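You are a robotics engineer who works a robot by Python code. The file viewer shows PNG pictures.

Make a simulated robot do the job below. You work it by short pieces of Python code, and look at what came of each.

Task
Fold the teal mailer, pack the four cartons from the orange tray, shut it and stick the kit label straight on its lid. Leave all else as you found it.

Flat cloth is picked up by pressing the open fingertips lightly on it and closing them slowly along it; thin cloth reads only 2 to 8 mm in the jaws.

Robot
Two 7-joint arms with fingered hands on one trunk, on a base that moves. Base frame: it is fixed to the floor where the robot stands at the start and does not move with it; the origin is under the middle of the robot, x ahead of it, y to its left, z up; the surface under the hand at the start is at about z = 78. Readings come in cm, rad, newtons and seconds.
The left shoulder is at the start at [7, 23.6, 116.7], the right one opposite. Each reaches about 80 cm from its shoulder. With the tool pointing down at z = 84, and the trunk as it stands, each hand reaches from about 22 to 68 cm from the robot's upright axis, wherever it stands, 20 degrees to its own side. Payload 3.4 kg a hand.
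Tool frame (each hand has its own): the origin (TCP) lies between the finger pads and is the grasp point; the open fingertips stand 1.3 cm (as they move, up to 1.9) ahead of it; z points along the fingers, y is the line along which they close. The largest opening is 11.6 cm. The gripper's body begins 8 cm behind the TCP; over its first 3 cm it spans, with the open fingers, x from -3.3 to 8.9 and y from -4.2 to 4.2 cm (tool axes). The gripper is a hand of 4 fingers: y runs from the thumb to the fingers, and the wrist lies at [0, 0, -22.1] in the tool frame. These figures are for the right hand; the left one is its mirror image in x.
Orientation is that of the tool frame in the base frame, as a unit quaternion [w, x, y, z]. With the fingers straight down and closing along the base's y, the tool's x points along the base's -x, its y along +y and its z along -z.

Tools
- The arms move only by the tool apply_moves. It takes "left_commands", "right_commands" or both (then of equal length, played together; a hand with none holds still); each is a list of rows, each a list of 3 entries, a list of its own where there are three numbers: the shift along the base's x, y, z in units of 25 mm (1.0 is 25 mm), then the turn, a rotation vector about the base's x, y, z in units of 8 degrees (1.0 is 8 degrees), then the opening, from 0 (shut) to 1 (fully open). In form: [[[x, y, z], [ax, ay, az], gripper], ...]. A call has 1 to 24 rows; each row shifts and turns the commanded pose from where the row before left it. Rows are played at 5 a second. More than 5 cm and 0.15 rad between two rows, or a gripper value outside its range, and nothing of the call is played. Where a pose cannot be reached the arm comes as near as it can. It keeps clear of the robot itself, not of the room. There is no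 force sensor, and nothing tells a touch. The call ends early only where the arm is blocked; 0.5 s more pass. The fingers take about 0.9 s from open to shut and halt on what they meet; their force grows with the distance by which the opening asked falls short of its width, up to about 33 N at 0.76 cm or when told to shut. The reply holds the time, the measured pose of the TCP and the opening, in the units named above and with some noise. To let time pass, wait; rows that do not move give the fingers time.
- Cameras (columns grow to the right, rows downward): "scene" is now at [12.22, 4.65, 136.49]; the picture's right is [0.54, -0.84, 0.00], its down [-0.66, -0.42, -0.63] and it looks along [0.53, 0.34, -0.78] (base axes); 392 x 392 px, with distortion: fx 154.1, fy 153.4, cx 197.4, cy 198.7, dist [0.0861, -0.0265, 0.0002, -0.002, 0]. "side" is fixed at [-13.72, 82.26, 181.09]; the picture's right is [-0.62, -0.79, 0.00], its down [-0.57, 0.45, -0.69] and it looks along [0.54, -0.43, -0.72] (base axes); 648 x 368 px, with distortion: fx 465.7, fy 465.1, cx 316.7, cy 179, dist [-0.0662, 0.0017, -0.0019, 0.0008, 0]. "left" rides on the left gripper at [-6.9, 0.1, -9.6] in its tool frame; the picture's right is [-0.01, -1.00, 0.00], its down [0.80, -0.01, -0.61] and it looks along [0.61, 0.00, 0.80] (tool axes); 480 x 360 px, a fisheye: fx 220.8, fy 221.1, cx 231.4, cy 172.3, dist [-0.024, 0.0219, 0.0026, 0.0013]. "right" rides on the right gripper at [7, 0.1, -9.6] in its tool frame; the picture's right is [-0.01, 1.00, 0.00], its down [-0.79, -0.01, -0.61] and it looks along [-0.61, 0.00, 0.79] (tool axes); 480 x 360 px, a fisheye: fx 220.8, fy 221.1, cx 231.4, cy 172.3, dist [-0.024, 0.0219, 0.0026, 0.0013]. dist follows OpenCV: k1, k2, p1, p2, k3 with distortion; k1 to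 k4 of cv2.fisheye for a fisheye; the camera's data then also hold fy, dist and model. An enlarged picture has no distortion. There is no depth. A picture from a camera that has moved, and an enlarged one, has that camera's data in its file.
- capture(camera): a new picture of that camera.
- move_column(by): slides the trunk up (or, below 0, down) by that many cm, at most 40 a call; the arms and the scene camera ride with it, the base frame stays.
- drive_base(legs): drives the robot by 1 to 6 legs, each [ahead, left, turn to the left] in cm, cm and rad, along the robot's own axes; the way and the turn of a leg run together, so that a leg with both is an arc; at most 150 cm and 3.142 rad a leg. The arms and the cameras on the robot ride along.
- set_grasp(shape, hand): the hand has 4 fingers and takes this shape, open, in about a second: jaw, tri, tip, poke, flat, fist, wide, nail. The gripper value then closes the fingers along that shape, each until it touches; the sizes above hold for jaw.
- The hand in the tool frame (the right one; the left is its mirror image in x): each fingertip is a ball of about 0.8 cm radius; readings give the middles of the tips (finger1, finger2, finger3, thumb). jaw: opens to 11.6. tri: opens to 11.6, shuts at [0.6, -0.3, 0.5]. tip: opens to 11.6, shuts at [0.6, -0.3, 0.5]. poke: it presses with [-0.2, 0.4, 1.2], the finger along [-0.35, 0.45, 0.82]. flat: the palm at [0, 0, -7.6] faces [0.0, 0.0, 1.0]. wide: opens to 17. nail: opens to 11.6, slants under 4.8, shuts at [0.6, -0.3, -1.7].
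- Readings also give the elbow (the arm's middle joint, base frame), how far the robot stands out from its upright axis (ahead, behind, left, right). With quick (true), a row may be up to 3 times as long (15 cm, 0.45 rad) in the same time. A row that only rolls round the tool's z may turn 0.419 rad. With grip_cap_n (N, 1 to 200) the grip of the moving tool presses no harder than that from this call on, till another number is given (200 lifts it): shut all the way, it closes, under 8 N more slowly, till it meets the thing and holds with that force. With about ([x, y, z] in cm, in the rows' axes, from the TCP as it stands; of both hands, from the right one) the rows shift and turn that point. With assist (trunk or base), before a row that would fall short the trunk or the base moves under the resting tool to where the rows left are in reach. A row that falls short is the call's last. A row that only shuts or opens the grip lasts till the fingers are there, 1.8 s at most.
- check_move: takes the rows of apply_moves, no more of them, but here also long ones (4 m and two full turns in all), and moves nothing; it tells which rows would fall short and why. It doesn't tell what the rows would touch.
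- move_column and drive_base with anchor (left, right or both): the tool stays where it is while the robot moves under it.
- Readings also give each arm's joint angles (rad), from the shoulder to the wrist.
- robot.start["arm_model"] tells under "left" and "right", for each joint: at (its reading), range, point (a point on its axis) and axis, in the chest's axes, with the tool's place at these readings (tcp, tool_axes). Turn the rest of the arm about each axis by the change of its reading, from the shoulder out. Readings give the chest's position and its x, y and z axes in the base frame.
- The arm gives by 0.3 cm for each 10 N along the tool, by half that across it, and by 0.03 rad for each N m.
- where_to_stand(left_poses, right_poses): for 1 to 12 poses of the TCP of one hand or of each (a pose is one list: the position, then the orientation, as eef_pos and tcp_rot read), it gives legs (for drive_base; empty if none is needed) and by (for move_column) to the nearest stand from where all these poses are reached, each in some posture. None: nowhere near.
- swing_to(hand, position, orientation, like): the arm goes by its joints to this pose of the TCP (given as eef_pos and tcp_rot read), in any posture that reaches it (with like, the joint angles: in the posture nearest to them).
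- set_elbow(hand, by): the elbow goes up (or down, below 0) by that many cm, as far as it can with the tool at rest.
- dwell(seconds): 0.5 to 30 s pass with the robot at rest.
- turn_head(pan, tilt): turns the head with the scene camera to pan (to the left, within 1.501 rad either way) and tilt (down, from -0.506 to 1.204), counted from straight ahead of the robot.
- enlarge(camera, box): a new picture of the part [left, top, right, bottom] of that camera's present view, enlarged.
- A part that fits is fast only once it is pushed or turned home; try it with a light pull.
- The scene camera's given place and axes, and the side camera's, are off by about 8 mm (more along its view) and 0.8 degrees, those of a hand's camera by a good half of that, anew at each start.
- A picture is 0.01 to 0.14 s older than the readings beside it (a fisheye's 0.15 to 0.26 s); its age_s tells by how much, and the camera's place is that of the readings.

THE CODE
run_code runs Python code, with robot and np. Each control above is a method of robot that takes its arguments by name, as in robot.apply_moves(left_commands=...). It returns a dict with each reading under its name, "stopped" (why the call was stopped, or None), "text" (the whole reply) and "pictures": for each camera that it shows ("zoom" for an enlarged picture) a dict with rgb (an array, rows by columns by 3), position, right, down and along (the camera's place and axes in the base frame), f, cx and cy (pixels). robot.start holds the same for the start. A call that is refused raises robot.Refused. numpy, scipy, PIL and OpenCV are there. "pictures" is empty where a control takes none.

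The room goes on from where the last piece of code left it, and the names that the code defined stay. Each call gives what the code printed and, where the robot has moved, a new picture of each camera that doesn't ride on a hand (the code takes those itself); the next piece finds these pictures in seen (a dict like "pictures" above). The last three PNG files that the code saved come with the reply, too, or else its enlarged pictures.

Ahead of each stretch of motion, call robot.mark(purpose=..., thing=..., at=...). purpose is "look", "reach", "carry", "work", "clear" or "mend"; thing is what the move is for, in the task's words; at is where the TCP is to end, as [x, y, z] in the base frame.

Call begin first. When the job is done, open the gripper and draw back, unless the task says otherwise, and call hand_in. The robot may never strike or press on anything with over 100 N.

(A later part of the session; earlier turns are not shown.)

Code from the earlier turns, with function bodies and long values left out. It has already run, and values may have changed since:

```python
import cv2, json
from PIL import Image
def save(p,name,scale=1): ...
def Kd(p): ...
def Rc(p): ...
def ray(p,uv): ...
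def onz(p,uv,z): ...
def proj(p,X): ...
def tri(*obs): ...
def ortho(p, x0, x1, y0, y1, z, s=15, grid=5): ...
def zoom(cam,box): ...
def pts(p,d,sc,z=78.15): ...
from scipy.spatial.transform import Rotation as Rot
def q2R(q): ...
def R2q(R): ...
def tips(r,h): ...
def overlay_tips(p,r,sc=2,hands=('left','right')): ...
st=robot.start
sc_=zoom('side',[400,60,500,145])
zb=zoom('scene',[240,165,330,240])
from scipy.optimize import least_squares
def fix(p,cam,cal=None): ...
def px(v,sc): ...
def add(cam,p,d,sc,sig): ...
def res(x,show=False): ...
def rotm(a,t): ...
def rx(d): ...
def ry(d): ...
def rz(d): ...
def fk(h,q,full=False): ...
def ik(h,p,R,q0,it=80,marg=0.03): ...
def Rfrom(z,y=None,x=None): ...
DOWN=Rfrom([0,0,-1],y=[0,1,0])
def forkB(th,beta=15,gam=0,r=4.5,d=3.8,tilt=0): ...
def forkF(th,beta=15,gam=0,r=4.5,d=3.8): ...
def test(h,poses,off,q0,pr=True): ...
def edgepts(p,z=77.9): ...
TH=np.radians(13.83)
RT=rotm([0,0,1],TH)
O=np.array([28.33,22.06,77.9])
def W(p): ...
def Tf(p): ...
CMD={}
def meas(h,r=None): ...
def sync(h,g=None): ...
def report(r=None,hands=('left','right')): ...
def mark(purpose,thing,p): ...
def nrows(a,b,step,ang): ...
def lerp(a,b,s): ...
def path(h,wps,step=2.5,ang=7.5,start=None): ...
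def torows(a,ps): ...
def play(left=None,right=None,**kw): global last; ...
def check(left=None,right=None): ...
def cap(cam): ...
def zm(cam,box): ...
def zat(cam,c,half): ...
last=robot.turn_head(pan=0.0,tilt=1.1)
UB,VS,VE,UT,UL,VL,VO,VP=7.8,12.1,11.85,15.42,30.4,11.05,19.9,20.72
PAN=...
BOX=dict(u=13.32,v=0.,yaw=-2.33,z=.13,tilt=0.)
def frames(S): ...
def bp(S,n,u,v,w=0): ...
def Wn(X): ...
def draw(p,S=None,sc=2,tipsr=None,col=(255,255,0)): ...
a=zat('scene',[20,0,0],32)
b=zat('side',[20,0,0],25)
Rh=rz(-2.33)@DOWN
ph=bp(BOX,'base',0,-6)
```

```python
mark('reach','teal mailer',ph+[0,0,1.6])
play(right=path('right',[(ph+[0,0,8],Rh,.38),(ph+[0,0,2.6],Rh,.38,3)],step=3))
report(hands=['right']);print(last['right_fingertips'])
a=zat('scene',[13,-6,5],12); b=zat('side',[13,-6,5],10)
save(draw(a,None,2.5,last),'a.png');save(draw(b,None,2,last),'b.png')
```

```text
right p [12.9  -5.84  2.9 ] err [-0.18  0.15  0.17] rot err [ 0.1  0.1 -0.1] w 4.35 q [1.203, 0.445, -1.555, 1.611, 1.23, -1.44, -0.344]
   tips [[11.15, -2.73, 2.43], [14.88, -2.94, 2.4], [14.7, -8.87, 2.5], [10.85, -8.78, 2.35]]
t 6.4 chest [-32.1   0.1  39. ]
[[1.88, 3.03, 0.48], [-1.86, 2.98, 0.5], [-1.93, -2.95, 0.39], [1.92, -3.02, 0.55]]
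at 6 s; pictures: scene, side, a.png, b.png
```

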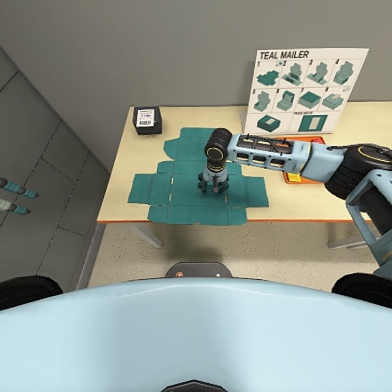

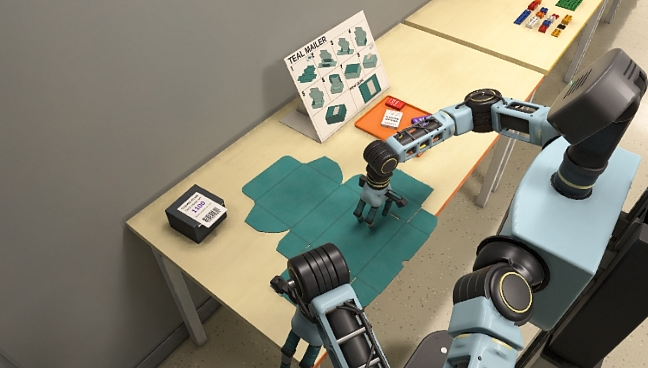

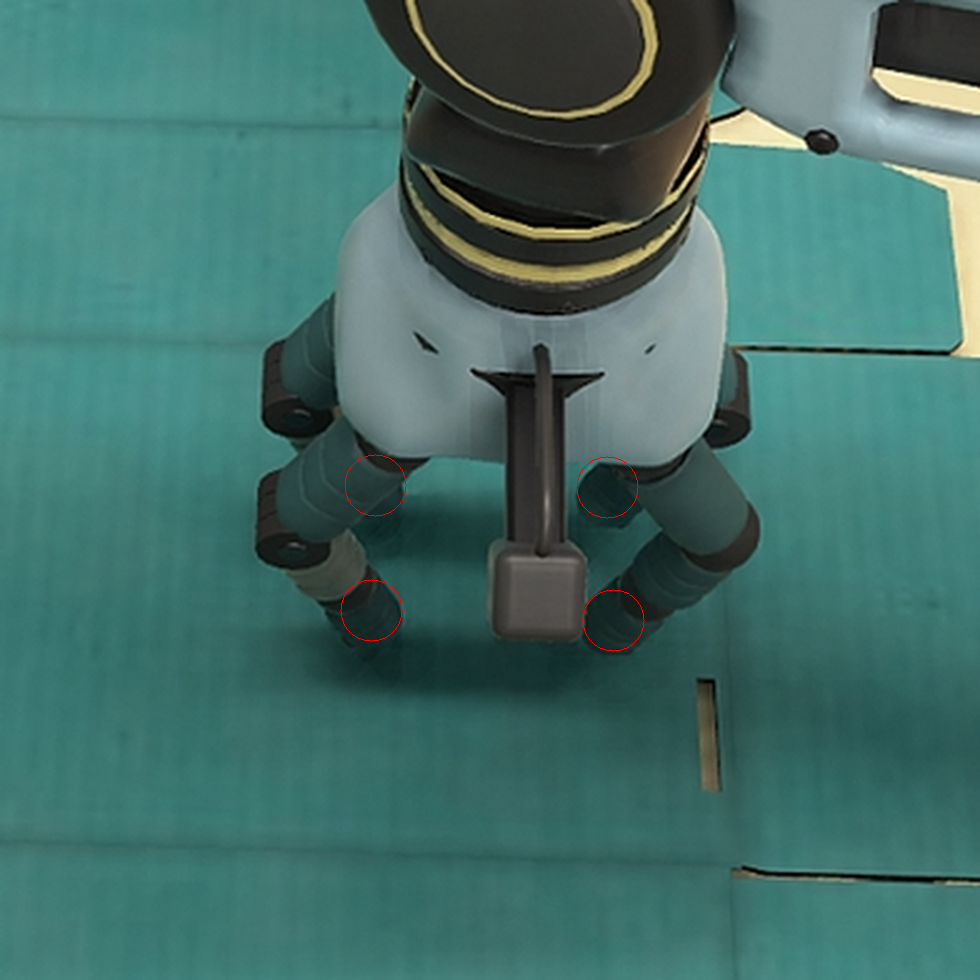

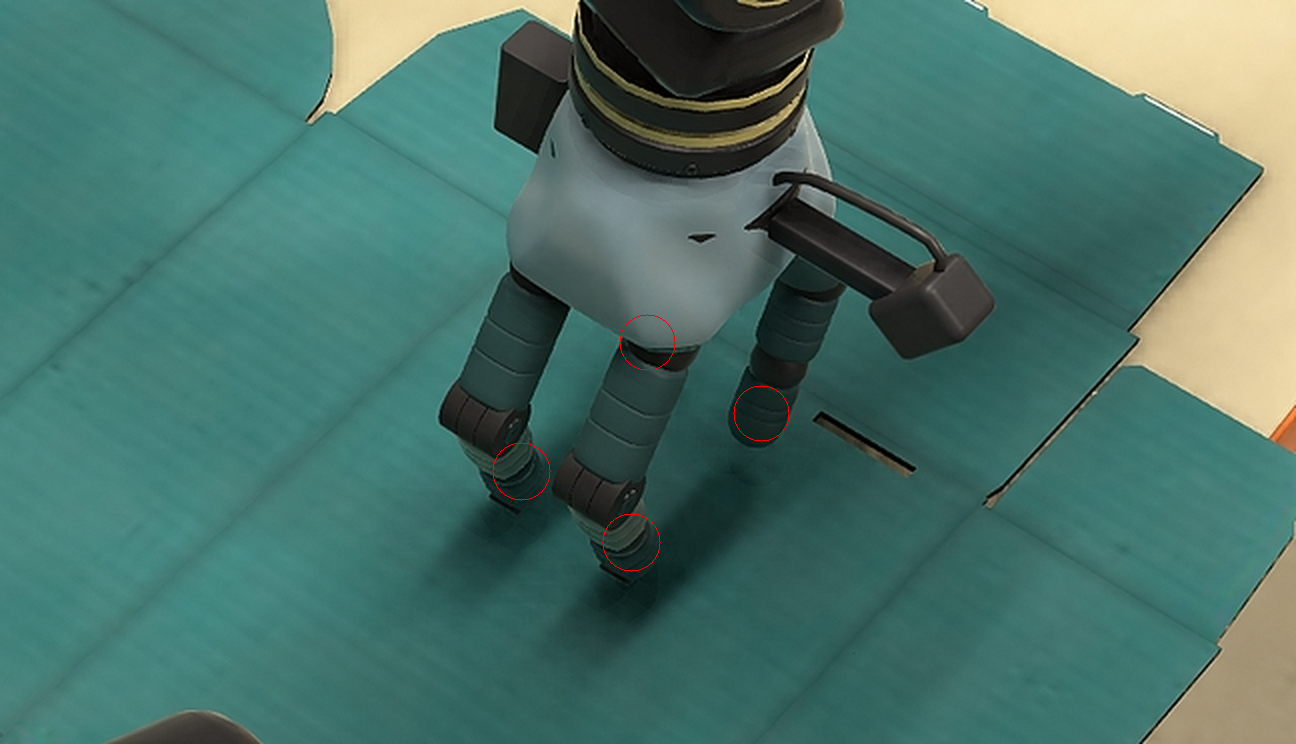

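```python
CMD['right'][0]=meas('right')[0]
for z in (1.55,1.3,1.1):
    play(right=path('right',[([ph[0],ph[1],z],Rh,.38)],step=.7))
    p,R=meas('right'); print(z,p.round(2),(p-CMD['right'][0]).round(2),last['right_fingertips'],last['right_gripper_width'])
    if p[2]-z>0.16: break
```

```text
1.55 [12.99 -5.9   1.76] [-0.09  0.1   0.21] [[1.88, 3.03, 0.48], [-1.86, 2.98, 0.5], [-1.93, -2.95, 0.39], [1.92, -3.02, 0.55]] 4.42
at 7 s; pictures: scene, side
```

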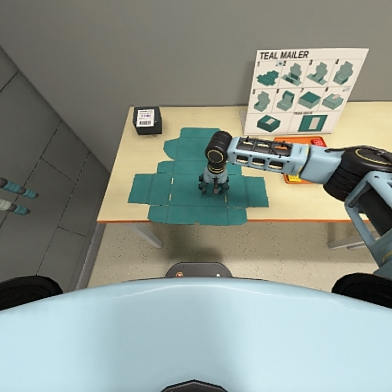

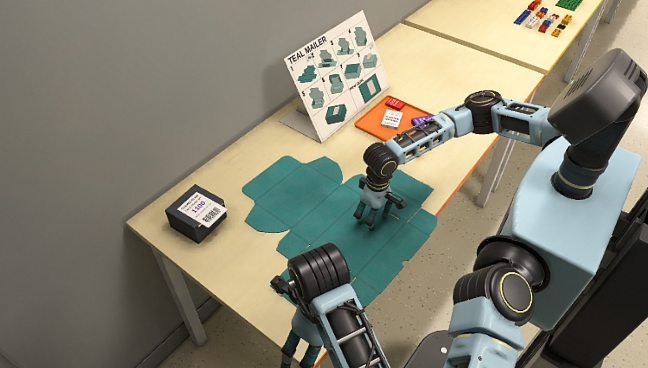

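```python
for z in (1.3,1.1):
    play(right=path('right',[([ph[0],ph[1],z],Rh,.38)],step=.7))
    p,R=meas('right'); print(z,p.round(2),(p-CMD['right'][0]).round(2),last['right_fingertips'],last['right_gripper_width'],last['right_joint angles'])
    if p[2]-z>0.36: break
b=zat('side',[13,-6,1],6);save(draw(b,None,2,last),'b.png')
```

```text
1.3 [12.99 -5.87  1.74] [-0.08  0.13  0.44] [[1.88, 3.03, 0.48], [-1.86, 3.03, 0.47], [-1.93, -2.95, 0.39], [1.86, -3.13, 0.55]] 4.5 [1.211, 0.44, -1.588, 1.585, 1.243, -1.407, -0.356]
at 8 s; pictures: scene, side, b.png
```

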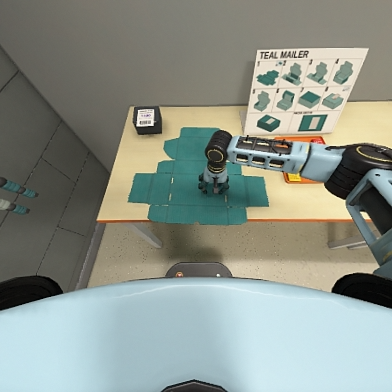

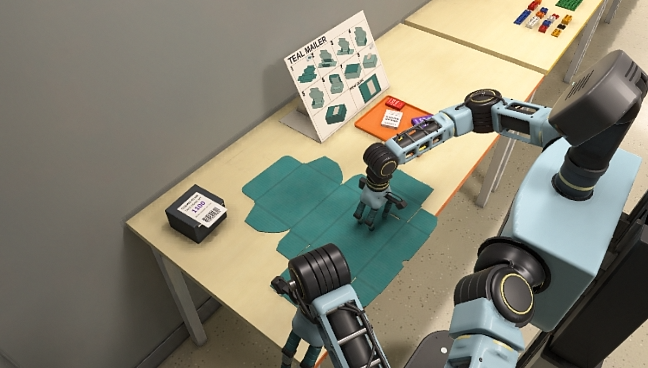

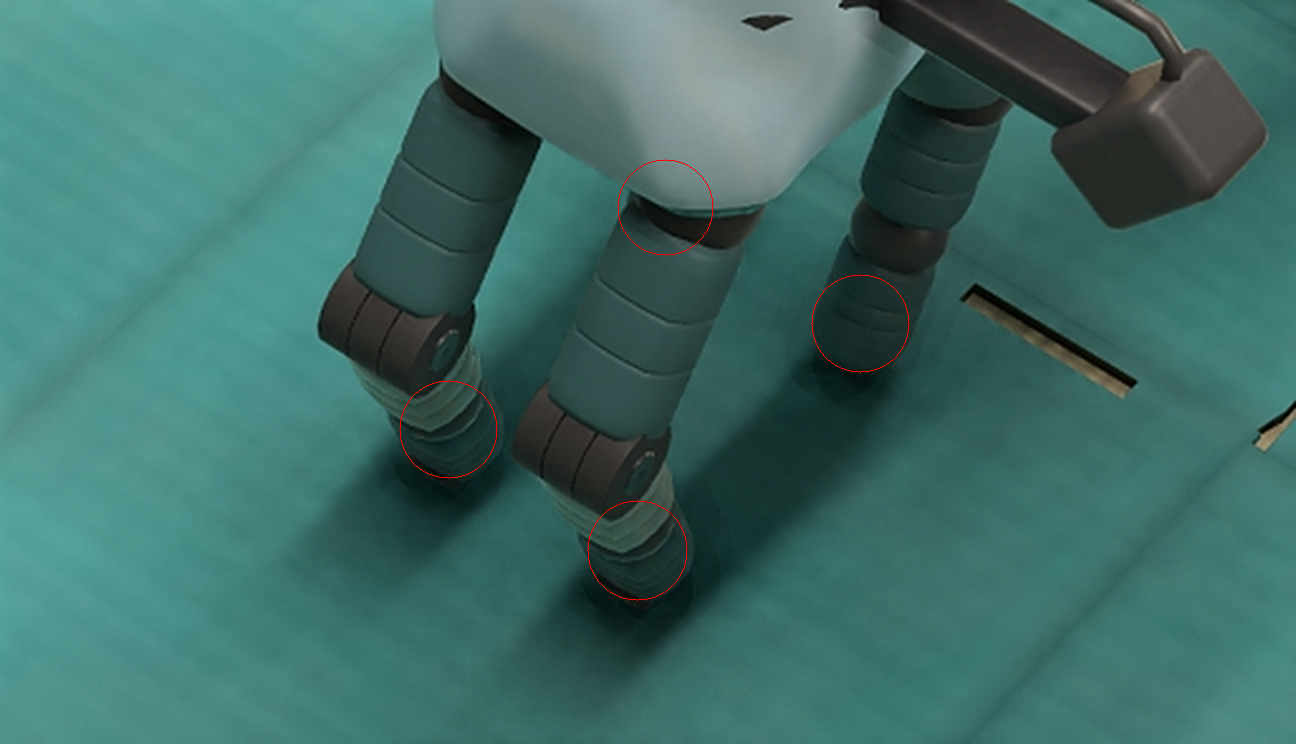

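```python
mark('work','teal mailer',[0,-6,1.6])
play(right=path('right',[([ph[0]-1,ph[1],1.5],Rh,.38),([9,-6,1.5],rz(-1.6)@DOWN,.38)],step=1.2))
report(hands=['right'])
BOX.update(u=9.2,yaw=-1.6)
a=zat('scene',[15,0,0],32);save(draw(a,BOX,2.5,last),'a.png')
```

```text
right p [ 9.03 -5.89  1.8 ] err [0.03 0.11 0.3 ] rot err [-0.  -0.3 -0.2] w 4.31 q [1.19, 0.503, -1.607, 1.768, 1.19, -1.422, -0.239]
   tips [[7.25, -2.8, 1.31], [11.03, -2.94, 1.37], [10.84, -8.97, 1.33], [7.11, -8.75, 1.31]]
t 9.1 chest [-32.    0.1  38.8]
at 9 s; pictures: scene, side, a.png
```

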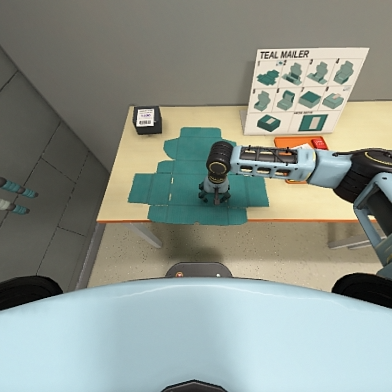

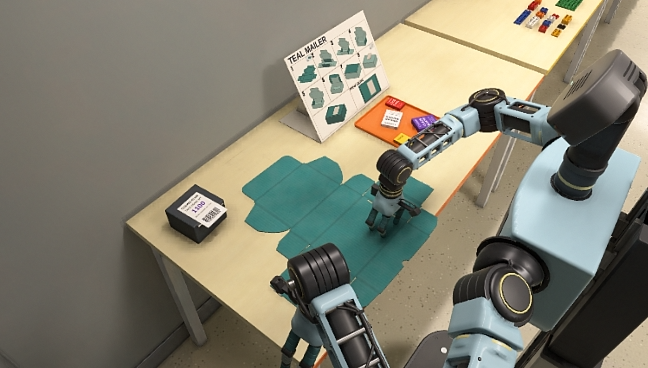

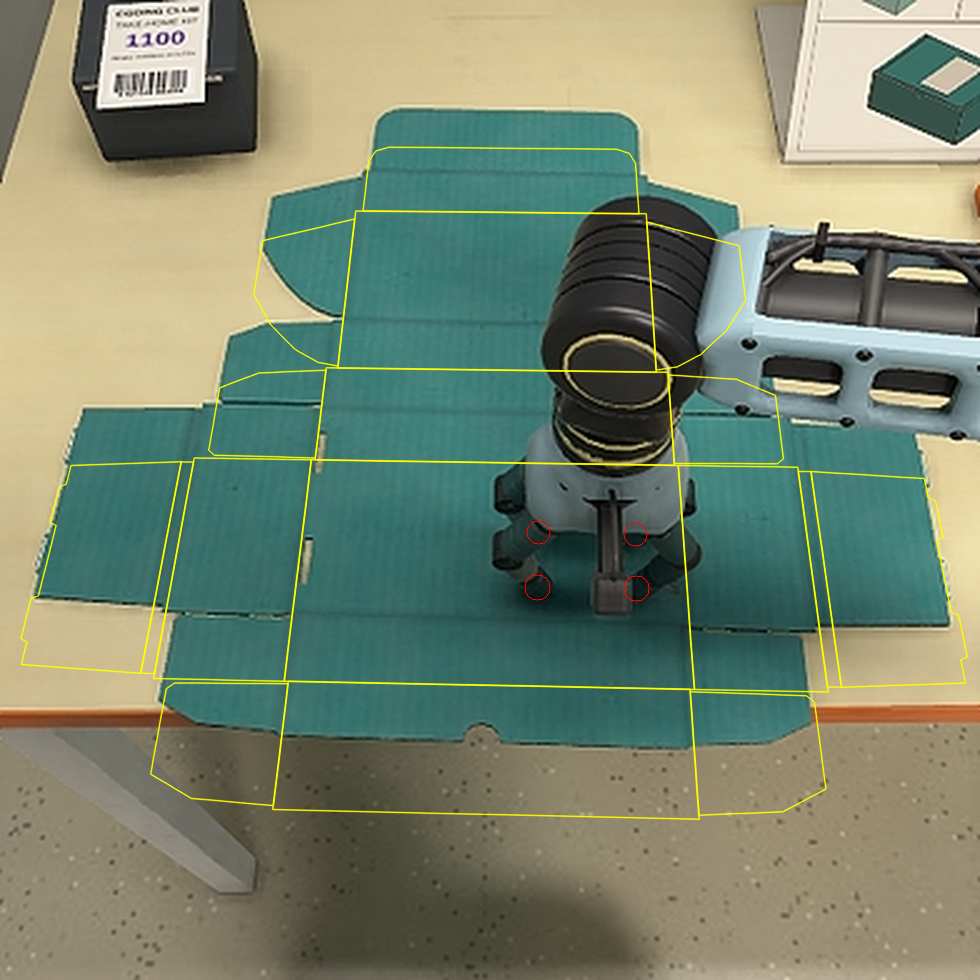

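```python
def ontool(p,uv,r,h,x):
    R=q2R(r[h+'_tcp_rot']);t=np.array(r[h+'_eef_pos']);o=(p['position']-t)@R;d=ray(p,uv)[0]@R
    return (o+d*(x-o[0])/d[0]).round(2)
pf=fix(sc_,'side')
for n,uv,x in [('PIPcap',(527,518),3.0),('PIP',(503,512),1.9),('DIP',(468,607),1.9),('tip',(447,657),1.9),('nailtip',(425,680),1.9),('MCP',(590,375),1.9)]:
    print('open',n,ontool(pf,px(uv,2),st,'right',x))
pf=fix(zb,'scene')
for n,uv,x in [('PIPcap',(220,388),3.0),('DIP',(150,455),1.9),('tip',(108,490),1.9),('nailtip',(66,497),1.9),('MCP',(450,300),1.9)]:
    print('open scene',n,ontool(pf,px(uv,2.5),st,'right',x))
Rr=cap('right'); save(draw(Rr,None,2,last),'a.png')
a=zat('scene',[9,-6,3],7);save(draw(a,None,2.5,last),'b.png')
```

```text
open PIPcap [ 3.    5.74 -4.85]
open PIP [ 1.9   5.33 -4.18]
open DIP [ 1.9   5.99 -1.06]
open tip [1.9  6.48 0.56]
open nailtip [1.9  7.29 1.  ]
open MCP [ 1.9   2.71 -7.71]
open scene PIPcap [ 3.    5.32 -4.67]
open scene DIP [ 1.9   6.07 -1.01]
open scene tip [1.9  6.58 0.54]
open scene nailtip [1.9  7.35 1.32]
open scene MCP [ 1.9   2.54 -7.61]
at 9 s; pictures: a.png, b.png
```

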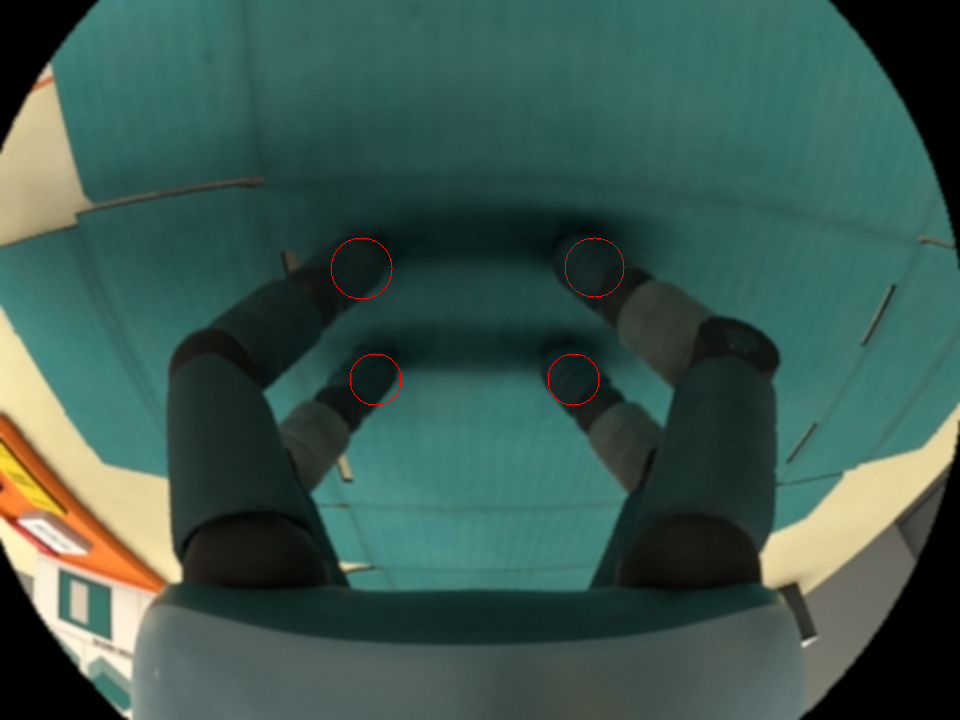

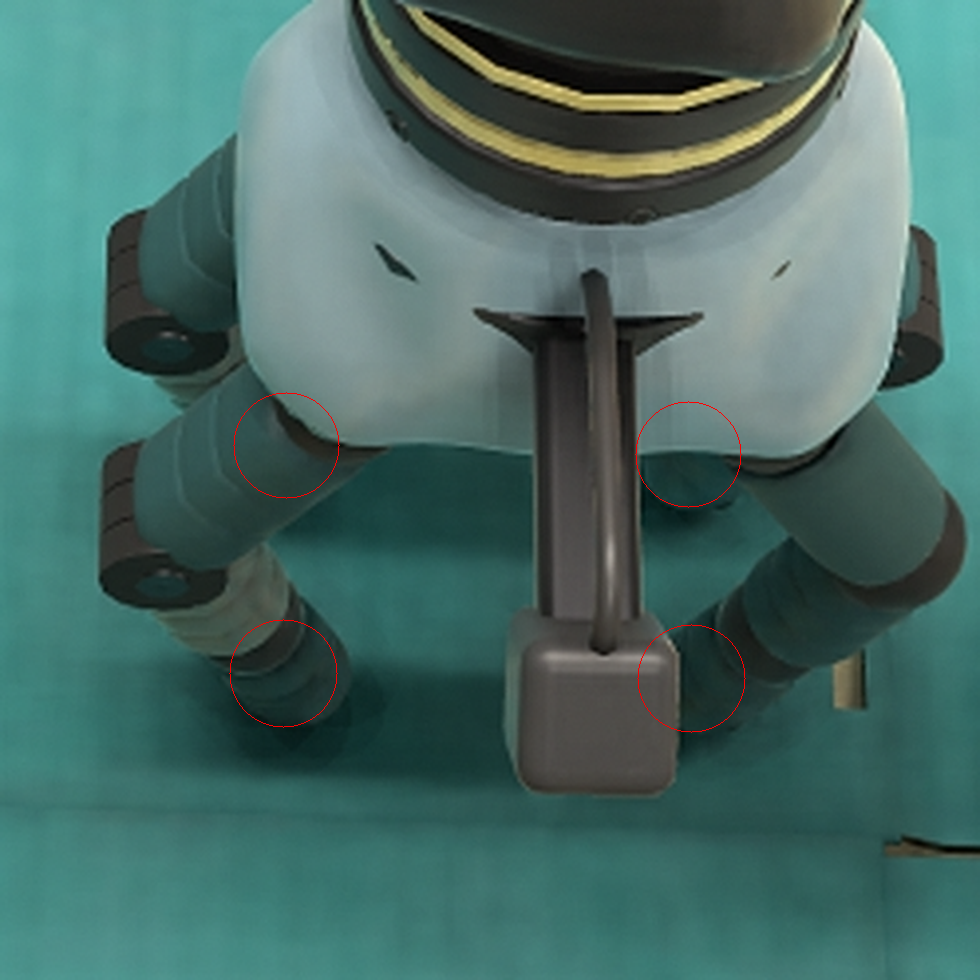

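```python
BOX.update(u=13.32,yaw=-2.33)
ph=bp(BOX,'base',0,-4)
mark('mend','teal mailer',ph+[0,0,1.3])
play(right=path('right',[([9.6,-5.7,2.7],Rh,.55),([ph[0],ph[1],2.6],Rh,1.,4),([ph[0],ph[1],1.25],Rh,1.,3)],step=1.5))
report(hands=['right'])
```

```text
right p [13.24 -4.    1.58] err [ 0.08 -0.    0.33] rot err [ 0.1 -0.2 -0.1] w 11.44 q [1.196, 0.375, -1.576, 1.539, 1.22, -1.417, -0.337]
   tips [[11.66, 2.66, 1.25], [15.38, 2.59, 1.11], [14.93, -10.66, 1.13], [11.04, -10.45, 1.16]]
t 11.1 chest [-32.1   0.1  38.9]
at 11 s; pictures: scene, side
```

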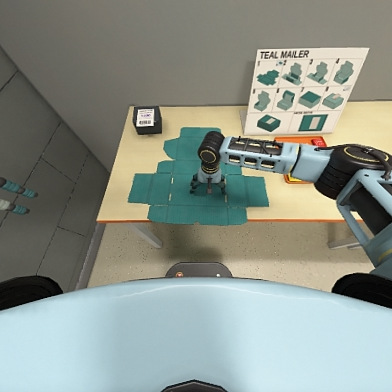

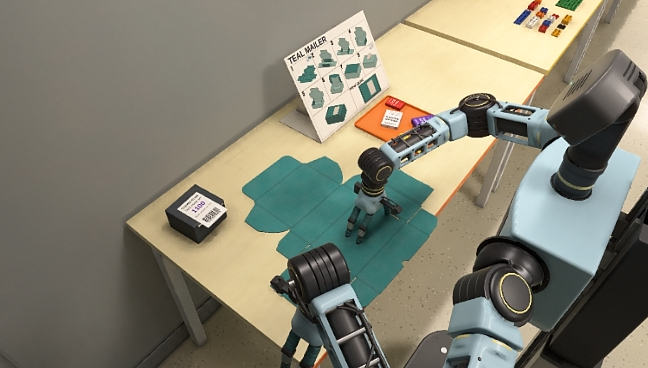

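```python
mark('work','teal mailer',[0,-4,1.6])
play(right=path('right',[([ph[0]-2.5,ph[1],1.25],rz(-1.9)@DOWN,1.)],step=.9))
report(hands=['right'])
BOX.update(u=10.8,yaw=-1.9,z=.25)
a=zat('scene',[15,0,0],32);save(draw(a,BOX,2.5,last),'a.png')
```

```text
right p [10.69 -3.95  1.49] err [0.03 0.05 0.24] rot err [-0.1  0.   0. ] w 11.63 q [1.183, 0.408, -1.587, 1.644, 1.197, -1.431, -0.272]
   tips [[8.96, 2.81, 1.07], [12.85, 2.59, 0.92], [12.31, -10.74, 0.93], [8.68, -10.65, 0.97]]
t 12.2 chest [-32.    0.1  38.8]
at 12 s; pictures: scene, side, a.png
```

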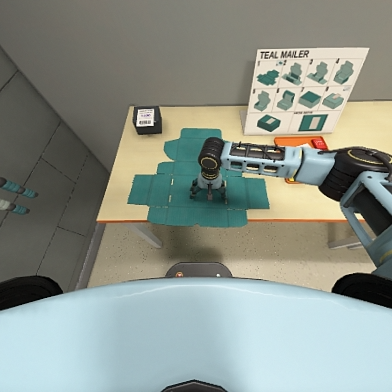

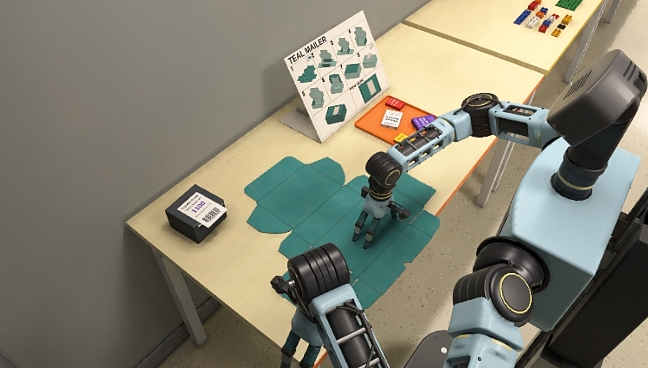

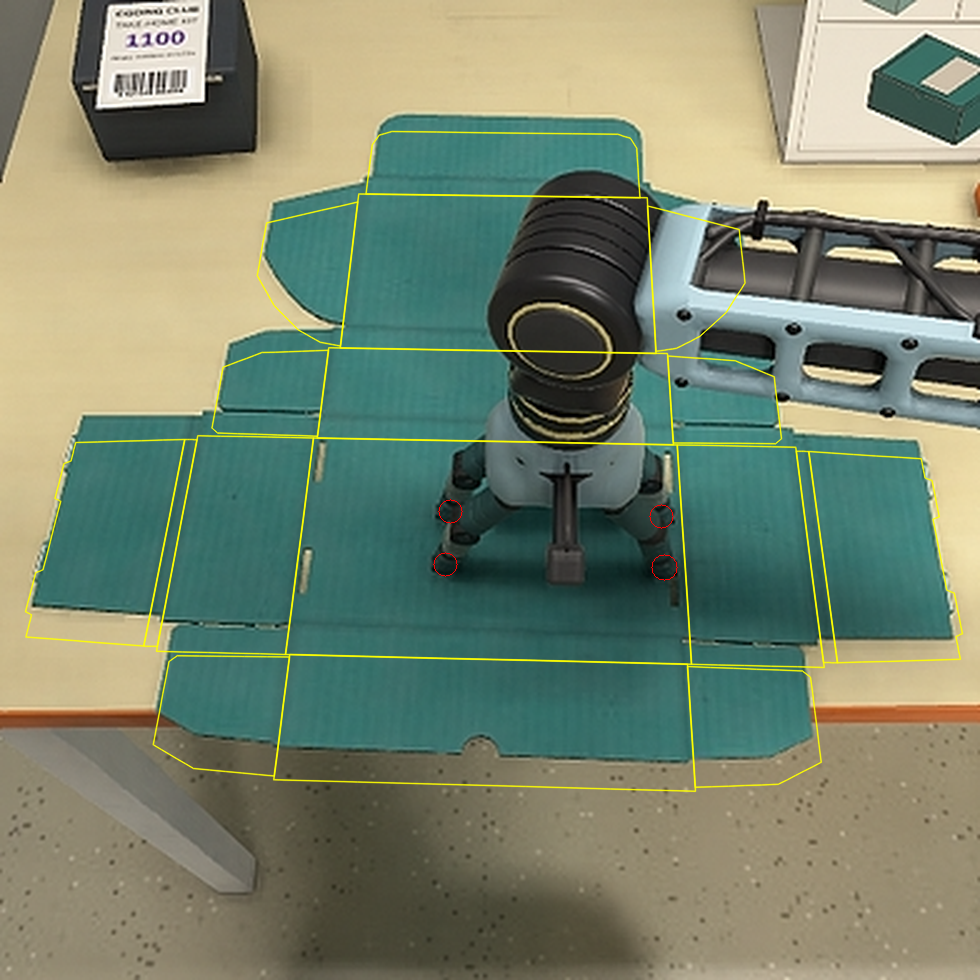

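```python
def fitS(S,keys,obs,pr=True):
    # obs: (pic,scale,panel,(u,v),pixel)
    def f(x):
        Q=dict(S);Q.update(zip(keys,x));F=frames(Q)
        return np.concatenate([(proj(p,Wn(F[n][0]@np.array([*uv,0.])+F[n][1]))[0]-px(pix,sc)) for p,sc,n,uv,pix in obs])
    s=least_squares(f,[S.get(k,0) for k in keys],loss='soft_l1');Q=dict(S);Q.update(zip(keys,[round(float(v),2) for v in s.x]))
    if pr:print({k:Q[k] for k in keys},'res',np.abs(s.fun).max().round(1))
    return Q
BOX=fitS(BOX,['u','v','yaw'],[(a,2.5,'iL',(-7.07,28),(33,606)),(a,2.5,'iL',(7.07,28),(83,416)),(a,2.5,'iR',(-7.07,-28),(951,637)),(a,2.5,'iR',(7.07,-28),(917,442))])
mark('mend','teal mailer',[BOX['u'],0,-.4])
last=robot.set_grasp(shape='wide',hand='right'); report(hands=['right']); print(last['right_fingertips'])
```

```text
{'u': 12.53, 'v': 0.01, 'yaw': -2.64} res 0.8
right p [10.59 -4.12  1.27] err [-0.07 -0.12  0.02] rot err [-0.2  0.1  0. ] w 16.98 q [1.178, 0.41, -1.59, 1.646, 1.194, -1.428, -0.269]
   tips [[8.99, 5.33, 2.55], [12.81, 5.16, 2.51], [12.16, -13.66, 2.53], [8.44, -13.48, 2.54]]
t 13.1 chest [-32.    0.1  38.8]
[[1.92, 9.39, -1.31], [-1.91, 9.35, -1.28], [-1.88, -9.49, -1.23], [1.84, -9.43, -1.23]]
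at 13 s; pictures: scene, side
```

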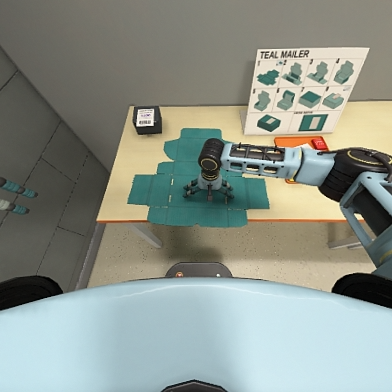

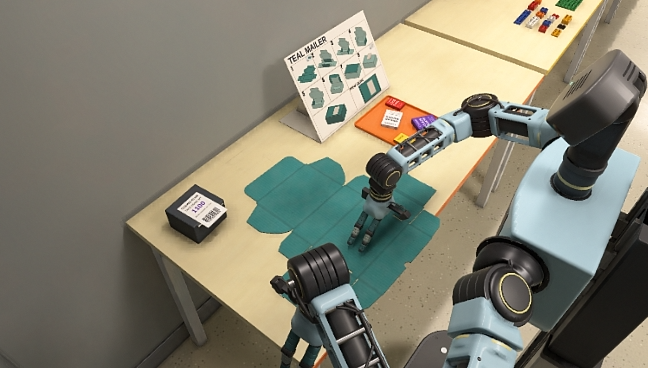

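```python
ph=bp(BOX,'base',-1,0); Rh=rz(BOX['yaw'])@DOWN
play(right=path('right',[([ph[0],ph[1],.9],Rh,1.),([ph[0],ph[1],-.45],Rh,1.,2)],step=1.5))
report(hands=['right'])
mark('work','teal mailer',[0,0,-.3])
play(right=path('right',[([ph[0]-3,0,-.45],rz(-2.)@DOWN,1.)],step=1.))
report(hands=['right'])
BOX.update(u=BOX['u']-3,yaw=-2.)
a=zat('scene',[15,0,0],32);save(draw(a,BOX,2.5,last),'a.png')
```

```text
right p [11.47  0.03 -0.35] err [-0.06 -0.03  0.1 ] rot err [-0.1  0.   0.3] w 16.98 q [1.169, 0.25, -1.611, 1.47, 1.194, -1.398, -0.269]
   tips [[9.95, 9.65, 1.03], [13.75, 9.42, 0.97], [12.99, -9.52, 1.09], [9.29, -9.42, 1.04]]
t 14.6 chest [-32.2   0.2  38.9]
right p [ 8.66  0.03 -0.29] err [0.13 0.03 0.16] rot err [ 0.2 -0.3 -0.1] w 16.91 q [1.154, 0.293, -1.625, 1.604, 1.155, -1.41, -0.18]
   tips [[7.1, 9.31, 0.99], [10.82, 9.23, 0.96], [10.21, -9.52, 1.1], [6.32, -9.34, 1.06]]
t 16.0 chest [-32.1   0.2  38.9]
at 16 s; pictures: scene, side, a.png
```

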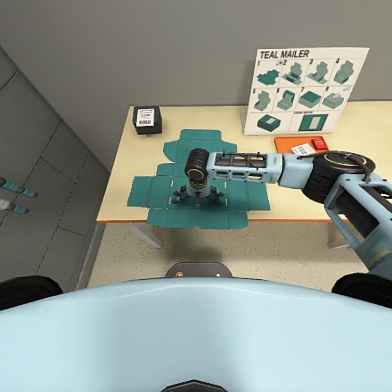

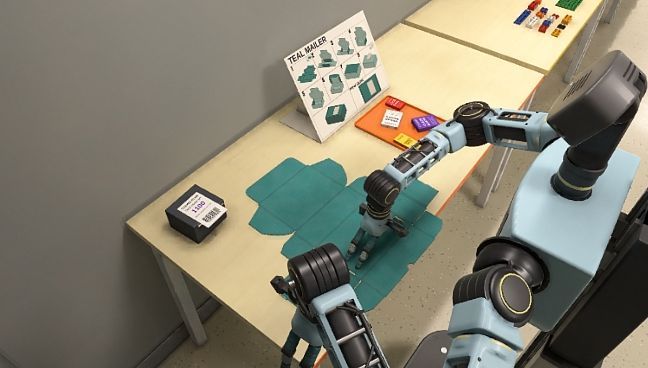

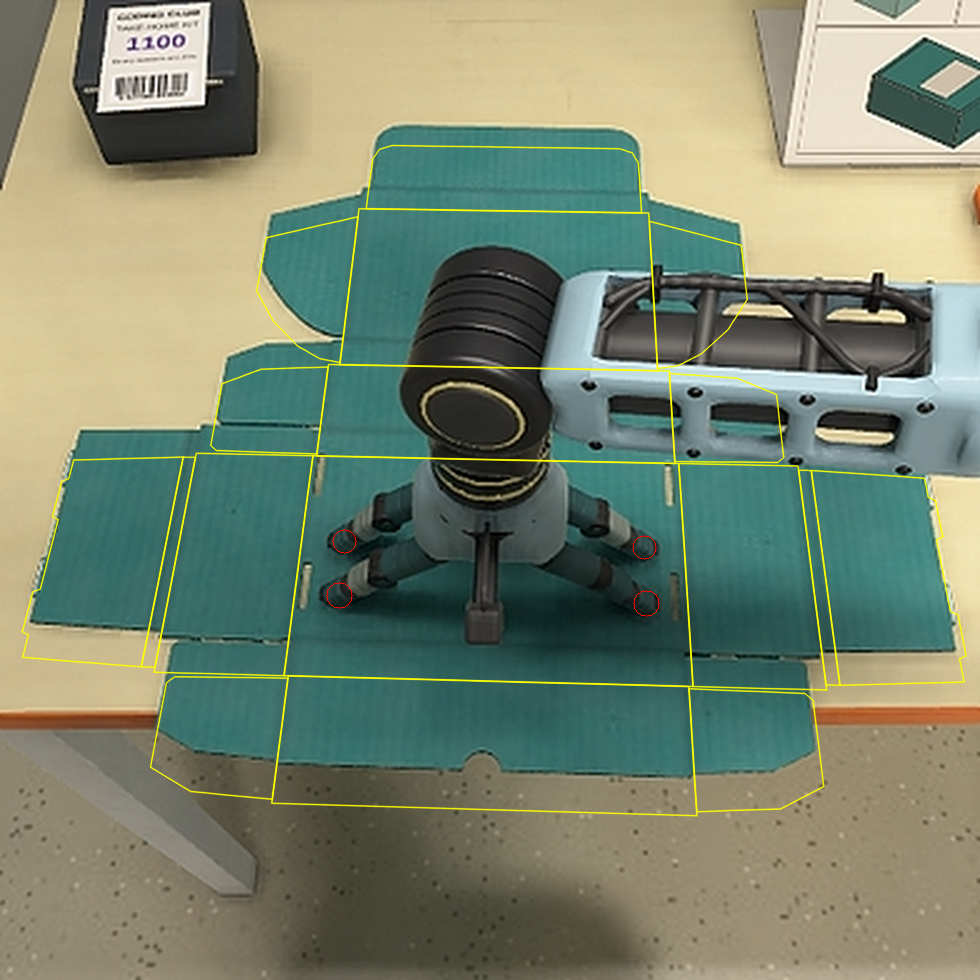

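```python
BOX=fitS(BOX,['u','v','yaw'],[(a,2.5,'iL',(-7.07,28),(29,623)),(a,2.5,'iL',(7.07,28),(79,431)),(a,2.5,'iR',(-7.07,-28),(955,651)),(a,2.5,'F',(-15.42,-11.85),(690,779))])
def OFF(): return -Tf(last['chest position'])
def Hor(yaw,pitch,roll=0):
    # tool z = heading yaw (deg, + left), pitched down; roll 0: tool +y down
    return rz(yaw)@ry(pitch)@Rfrom([1,0,0],y=[0,0,-1])@rz(roll)
Rp=Hor(-12,0)
ps=[([-9,10,.3],Rp),([-2.9,8,.2],Rp),([-10,8,.2],Rp),([-8,8,7],Rp),([-2,8,8],Rp),([-6,18,6],Hor(-20,15)),([0,11,6],Hor(-55,20))]
for seed in ([-.6,.4,.1,1.7,1.5,-1.2,0.],[-.6,.4,.1,1.7,2.0,-1.2,1.],[-.6,.4,.5,1.7,-1.,1.2,-1.5]):
    print(seed);test('left',ps,OFF(),seed)
```

```text
{'u': 11.63, 'v': 0.06, 'yaw': -2.33} res 0.3
[-0.6, 0.4, 0.1, 1.7, 1.5, -1.2, 0.0]
[-9.  10.   0.3] [-1.12 -0.25 -0.11  1.82  2.64 -0.88  0.12] 0.62 0.9 elbow [-48.  17.  25.]
[-2.9  8.   0.2] [-0.99 -0.29 -0.14  1.81  2.59 -0.72  0.14] 0.0 0.0 elbow [-46.  16.  22.]
[-10.    8.    0.2] [-1.12 -0.23 -0.18  1.78  2.7  -0.89  0.02] 0.93 1.3 elbow [-48.  17.  25.]
[-8  8  7] [-1.12 -0.08 -0.33  2.09  2.83 -0.69 -0.12] 5.12 8.9 elbow [-49.  20.  25.]
[-2  8  8] [-1.12 -0.19 -0.29  2.14  2.65 -0.51  0.08] 0.43 0.6 elbow [-48.  18.  25.]
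[-6 18  6] [-1.12 -0.37  0.2   2.37  1.76 -0.81  1.14] 5.25 8.5 elbow [-47.  14.  25.]
[ 0 11  6] [-0.76  0.05  0.14  2.3   1.32 -1.06  1.74] 0.0 0.0 elbow [-42.  25.  17.]
[-0.6, 0.4, 0.1, 1.7, 2.0, -1.2, 1.0]
[-9.  10.   0.3] [-1.12 -0.25 -0.11  1.82  2.64 -0.88  0.12] 0.62 0.9 elbow [-48.  17.  25.]
[-2.9  8.   0.2] [-0.99 -0.29 -0.14  1.81  2.59 -0.72  0.14] 0.0 0.0 elbow [-46.  16.  22.]
[-10.    8.    0.2] [-1.12 -0.23 -0.18  1.78  2.7  -0.89  0.02] 0.93 1.3 elbow [-48.  17.  25.]
[-8  8  7] [-1.12 -0.08 -0.33  2.09  2.83 -0.69 -0.12] 5.12 8.9 elbow [-49.  20.  25.]
[-2  8  8] [-1.12 -0.19 -0.29  2.14  2.65 -0.51  0.08] 0.43 0.6 elbow [-48.  18.  25.]
[-6 18  6] [-1.12 -0.37  0.2   2.37  1.76 -0.81  1.14] 5.25 8.5 elbow [-47.  14.  25.]
[ 0 11  6] [-0.76  0.05  0.14  2.3   1.32 -1.06  1.74] 0.0 0.0 elbow [-42.  25.  17.]
[-0.6, 0.4, 0.5, 1.7, -1.0, 1.2, -1.5]
[-9.  10.   0.3] [-1.12 -0.33 -0.06  1.82 -0.62  0.92 -2.94] 0.91 1.3 elbow [-47.  15.  25.]
[-2.9  8.   0.2] [-1.   -0.36 -0.1   1.81 -0.67  0.76 -2.92] 0.0 0.0 elbow [-45.  14.  23.]
[-10.    8.    0.2] [-1.12 -0.37 -0.08  1.78 -0.65  0.96 -2.97] 1.67 2.4 elbow [-47.  14.  25.]
[-8  8  7] [-1.12 -0.25 -0.25  2.1  -0.58  0.76 -2.97] 7.35 11.8 elbow [-48.  16.  25.]
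[-2  8  8] [-1.12 -0.23 -0.27  2.14 -0.59  0.54 -2.97] 0.99 1.5 elbow [-48.  17.  25.]
[-6 18  6] [-1.12 -0.37  0.2   2.37 -1.38  0.8  -2.  ] 5.27 8.5 elbow [-47.  14.  25.]
[ 0 11  6] [-0.77  0.14  0.11  2.3  -1.79  0.98 -1.38] 0.0 0.0 elbow [-42.  28.  18.]
at 16 s; pictures: none, as the robot has not moved
```

```python
Rp=Hor(-38,0)
TIP=lambda g,sx,sy:np.array([1.9*sx,(0.8+5.8*g)*sy,.5])
pin=bp(BOX,'F',-14.0,3.0);pin[2]=.17; print(pin, Rp.round(2))
tcp=pin-Rp@np.array([-1.9,0,.5]);print(tcp)
pre=tcp-Rp[:,2]*6
ps=[(pre+[0,2,3],Rp),(tcp,Rp),(tcp-[7.3,0,0],Rp),([-11,4,6],Rp),([-8,5,9],Rp),([-2.5,6,8.5],Rp),([-8,17,7],Hor(-38,20)),([0,11,7],Hor(-55,20))]
for seed in ([-.6,.4,.1,1.7,1.5,-1.2,1.],):
    print(seed);test('left',ps,OFF(),seed)
qa=np.array(last['left_joint angles']);qb,_,_=ik('left',pre+[0,2,3]+OFF(),Rp,[-.6,.4,.1,1.7,1.5,-1.2,1.])
for s in np.linspace(0,1,11):
    T,R,Ps,_=fk('left',qa+(qb-qa)*s,True);print(s.round(1),(T-OFF()).round(1),R[:,2].round(2),'wrist',(Ps[5]-OFF()).round(0))
```

```text
[-2.23646054  3.62668923  0.17      ] [[-0.62  0.    0.79]
 [-0.79  0.   -0.62]
 [ 0.   -1.    0.  ]]
[-3.80022272  2.43729954  0.17      ]
[-0.6, 0.4, 0.1, 1.7, 1.5, -1.2, 1.0]
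[-8.5  8.1  3.2] [-1.08  0.13 -0.13  2.01  2.39 -0.77  0.53] 0.01 0.0 elbow [-48.  27.  24.]
[-3.8  2.4  0.2] [-0.86 -0.   -0.23  1.83  2.27 -0.69  0.54] 0.0 0.0 elbow [-44.  23.  19.]
[-11.1   2.4   0.2] [-1.04  0.05 -0.27  1.84  2.44 -0.79  0.31] 0.0 0.0 elbow [-47.  24.  23.]
[-11   4   6] [-1.12  0.29 -0.36  2.11  2.7  -0.6   0.16] 0.42 0.7 elbow [-48.  31.  25.]
[-8  5  9] [-1.12  0.32 -0.32  2.24  2.61 -0.5   0.32] 0.27 0.5 elbow [-48.  31.  25.]
[-2.5  6.   8.5] [-0.96  0.25 -0.25  2.21  2.34 -0.45  0.69] 0.0 0.0 elbow [-46.  30.  21.]
[-8 17  7] [-1.12 -0.37  0.38  2.45  1.52 -1.16  1.39] 1.27 2.4 elbow [-47.  15.  25.]
[ 0 11  7] [-0.76  0.04  0.15  2.33  1.3  -1.08  1.77] 0.0 0.0 elbow [-42.  25.  17.]
0.0 [-5.1 41.4 27.1] [ 0. -0. -1.] wrist [-5. 41. 49.]
0.1 [-6.2 39.5 22.4] [-0.05 -0.23 -0.97] wrist [-5. 44. 44.]
0.2 [-7.2 36.9 18.4] [-0.06 -0.44 -0.89] wrist [-6. 47. 38.]
0.3 [-8.2 33.9 15.1] [-0.03 -0.64 -0.77] wrist [-8. 48. 32.]
0.4 [-8.8 30.7 12.3] [ 0.05 -0.79 -0.62] wrist [-10.  48.  26.]
0.5 [-9.2 27.4 10.1] [ 0.17 -0.88 -0.45] wrist [-13.  47.  20.]
0.6 [-9.3 24.   8.2] [ 0.3  -0.91 -0.29] wrist [-16.  44.  15.]
0.7 [-9.2 20.5  6.6] [ 0.45 -0.88 -0.16] wrist [-19.  40.  10.]
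0.8 [-9.  16.9  5.1] [ 0.58 -0.81 -0.06] wrist [-22.  35.   7.]
0.9 [-8.8 12.8  3.9] [ 0.7  -0.71 -0.01] wrist [-24.  29.   4.]
1.0 [-8.5  8.1  3.2] [ 0.79 -0.62  0.  ] wrist [-26.  22.   3.]
at 16 s; pictures: none, as the robot has not moved
```

```python
Rp=Hor(-55,0,180)
tcp=pin-Rp@np.array([1.9,0,.5]);print(tcp,Rp.round(2))
pre=tcp+[-5,2.5,0]
ps=[(pre+[0,0,1],Rp),(tcp,Rp),(tcp-[7.3,0,0],Rp),([-11,4,6],Rp),([-8,5,9],Rp),([-2.5,6,8.5],Rp),([-8,17,7],Hor(-55,20,180)),([0,11,7],Hor(-60,20,180))]
for seed in ([-.6,.4,.1,1.7,1.9,-1.2,-2.],):
    print(seed);test('left',ps,OFF(),seed)
qb,_,_=ik('left',pre+[0,0,1]+OFF(),Rp,seed)
for s in np.linspace(0,1,11):
    T,R,Ps,_=fk('left',qa+(qb-qa)*s,True);print(s.round(1),(T-OFF()).round(1),R[:,2].round(2),'wrist',(Ps[5]-OFF()).round(0),'cam',(T+R@[-7,0,-9.6]-OFF()).round(0))
```

```text
[-4.07963764  2.94647002  0.17      ] [[ 0.82  0.    0.57]
 [ 0.57  0.   -0.82]
 [-0.    1.    0.  ]]
[-0.6, 0.4, 0.1, 1.7, 1.9, -1.2, -2.0]
[-9.1  5.4  1.2] [-0.92  0.2  -0.13  1.92  2.14 -0.91 -2.35] 0.0 0.0 elbow [-45.  29.  20.]
[-4.1  2.9  0.2] [-0.74  0.13 -0.17  1.83  2.03 -0.86 -2.24] 0.0 0.0 elbow [-42.  27.  17.]
[-11.4   2.9   0.2] [-0.93  0.22 -0.22  1.87  2.21 -0.86 -2.49] 0.0 0.0 elbow [-45.  29.  21.]
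[-11   4   6] [-1.02  0.44 -0.27  2.13  2.36 -0.67 -2.5 ] 0.0 0.0 elbow [-45.  35.  24.]
[-8  5  9] [-0.99  0.52 -0.24  2.24  2.36 -0.57 -2.37] 0.0 0.0 elbow [-44.  37.  23.]
[-2.5  6.   8.5] [-0.8   0.47 -0.2   2.17  2.19 -0.6  -2.1 ] 0.01 0.0 elbow [-41.  35.  20.]
[-8 17  7] [-0.95 -0.2   0.49  2.37  1.52 -1.41 -1.65] 0.0 0.0 elbow [-46.  20.  21.]
[ 0 11  7] [-0.7   0.06  0.18  2.29  1.33 -1.18 -1.38] 0.01 0.0 elbow [-41.  26.  16.]
0.0 [-5.1 41.4 27.1] [ 0. -0. -1.] wrist [-5. 41. 49.] cam [ 2. 41. 37.]
0.1 [-5.8 40.2 22.7] [-0.04 -0.2  -0.98] wrist [-5. 45. 44.] cam [ 1. 40. 32.]
0.2 [-6.6 38.4 18.6] [-0.05 -0.39 -0.92] wrist [-5. 47. 39.] cam [-1. 38. 29.]
0.3 [-7.3 36.  14.8] [-0.03 -0.57 -0.82] wrist [-7. 49. 33.] cam [-3. 37. 26.]
0.4 [-8.  33.1 11.4] [ 0.03 -0.71 -0.7 ] wrist [-9. 49. 27.] cam [-6. 35. 23.]
0.5 [-8.5 29.7  8.4] [ 0.11 -0.82 -0.56] wrist [-11.  48.  21.] cam [-10.  34.  20.]
0.6 [-8.8 25.9  5.8] [ 0.2  -0.88 -0.42] wrist [-13.  45.  15.] cam [-13.  31.  16.]
0.7 [-9.  21.5  3.7] [ 0.31 -0.91 -0.29] wrist [-16.  42.  10.] cam [-16.  27.  11.]
0.8 [-9.1 16.7  2.2] [ 0.41 -0.9  -0.17] wrist [-18.  37.   6.] cam [-18.  22.   7.]
0.9 [-9.1 11.3  1.2] [ 0.5  -0.86 -0.07] wrist [-20.  30.   3.] cam [-20.  16.   4.]
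1.0 [-9.1  5.4  1.2] [ 0.57 -0.82  0.  ] wrist [-22.  24.   1.] cam [-20.   9.   1.]
at 16 s; pictures: none, as the robot has not moved
```

```python
pre=np.array([-11.5,7.5,1.])
qb,e1,e2=ik('left',pre+OFF(),Rp,seed);print(qb.round(2),e1,e2)
worst=-99
for s in np.linspace(0,1,21):
    T,R=fk('left',qa+(qb-qa)*s); t=np.array([T-OFF()+R@TIP(1,sx,sy) for sx in(1,-1) for sy in (1,-1)])
    lo=t[t[:,2]<2.5]
    if len(lo): worst=max(worst,lo[:,0].max())
print('furthest low tip u',worst)
def swing(h,p,R,like):
    global last
    last=robot.swing_to(hand=h,position=[float(v) for v in W(p)],orientation=R2q(RT@R),like=[float(v) for v in like]); CMD[h]=[np.array(p,float),R,CMD[h][2]]
if worst<-5.5:
    mark('reach','teal mailer',tcp)
    swing('left',pre,Rp,qb); report()
```

```text
[-0.98 -0.13  0.14  1.91  1.87 -1.26 -2.25] 0.0019297380891186626 0.005396779500042423
furthest low tip u -9.655118971094556
left p [-11.39   7.39   0.93] err [ 0.11 -0.11 -0.07] rot err [-0.2 -0.  -0.2] w 11.61 q [-0.977, -0.136, 0.147, 1.918, 1.862, -1.271, -2.241]
   tips [[-12.66, 5.97, 7.49], [-9.51, 8.06, 7.57], [-9.52, 8.1, -5.69], [-12.64, 5.94, -5.67]]
right p [ 8.6  -0.1  -0.29] err [ 0.06 -0.1   0.16] rot err [ 0.1 -0.2 -0.1] w 16.98 q [1.154, 0.291, -1.627, 1.602, 1.157, -1.414, -0.18]
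   tips [[7.04, 9.44, 1.08], [10.92, 9.19, 0.99], [10.15, -9.64, 1.12], [6.35, -9.56, 1.09]]
t 19.9 chest [-32.1   0.   38.9]
at 20 s; pictures: scene, side
```

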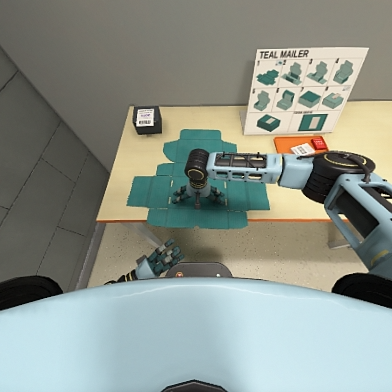

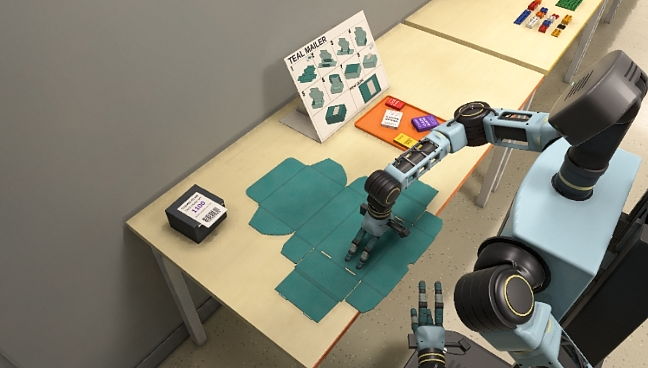

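```python
CMD['left'][0]=meas('left')[0]
play(left=path('left',[(tcp+[-3,1.8,0.1],Rp,.35,3),(tcp,Rp,.15,3)],step=2))
report(hands=['left'])
a=zat('side',[-3,4,0],9);save(draw(a,None,2,last),'a.png')
Lc=cap('left');save(draw(Lc,BOX,2,last),'b.png')
```

```text
left p [-4.07  3.07  0.38] err [0.01 0.13 0.21] rot err [-0.2 -0.1 -0.3] w 2.09 q [-0.763, -0.171, 0.042, 1.84, 1.728, -1.131, -2.131]
   tips [[-5.4, 1.68, 2.2], [-2.24, 3.82, 2.25], [-2.27, 3.8, -1.36], [-5.4, 1.58, -1.21]]
t 21.7 chest [-32.1   0.   38.9]
at 22 s; pictures: scene, side, a.png, b.png
```

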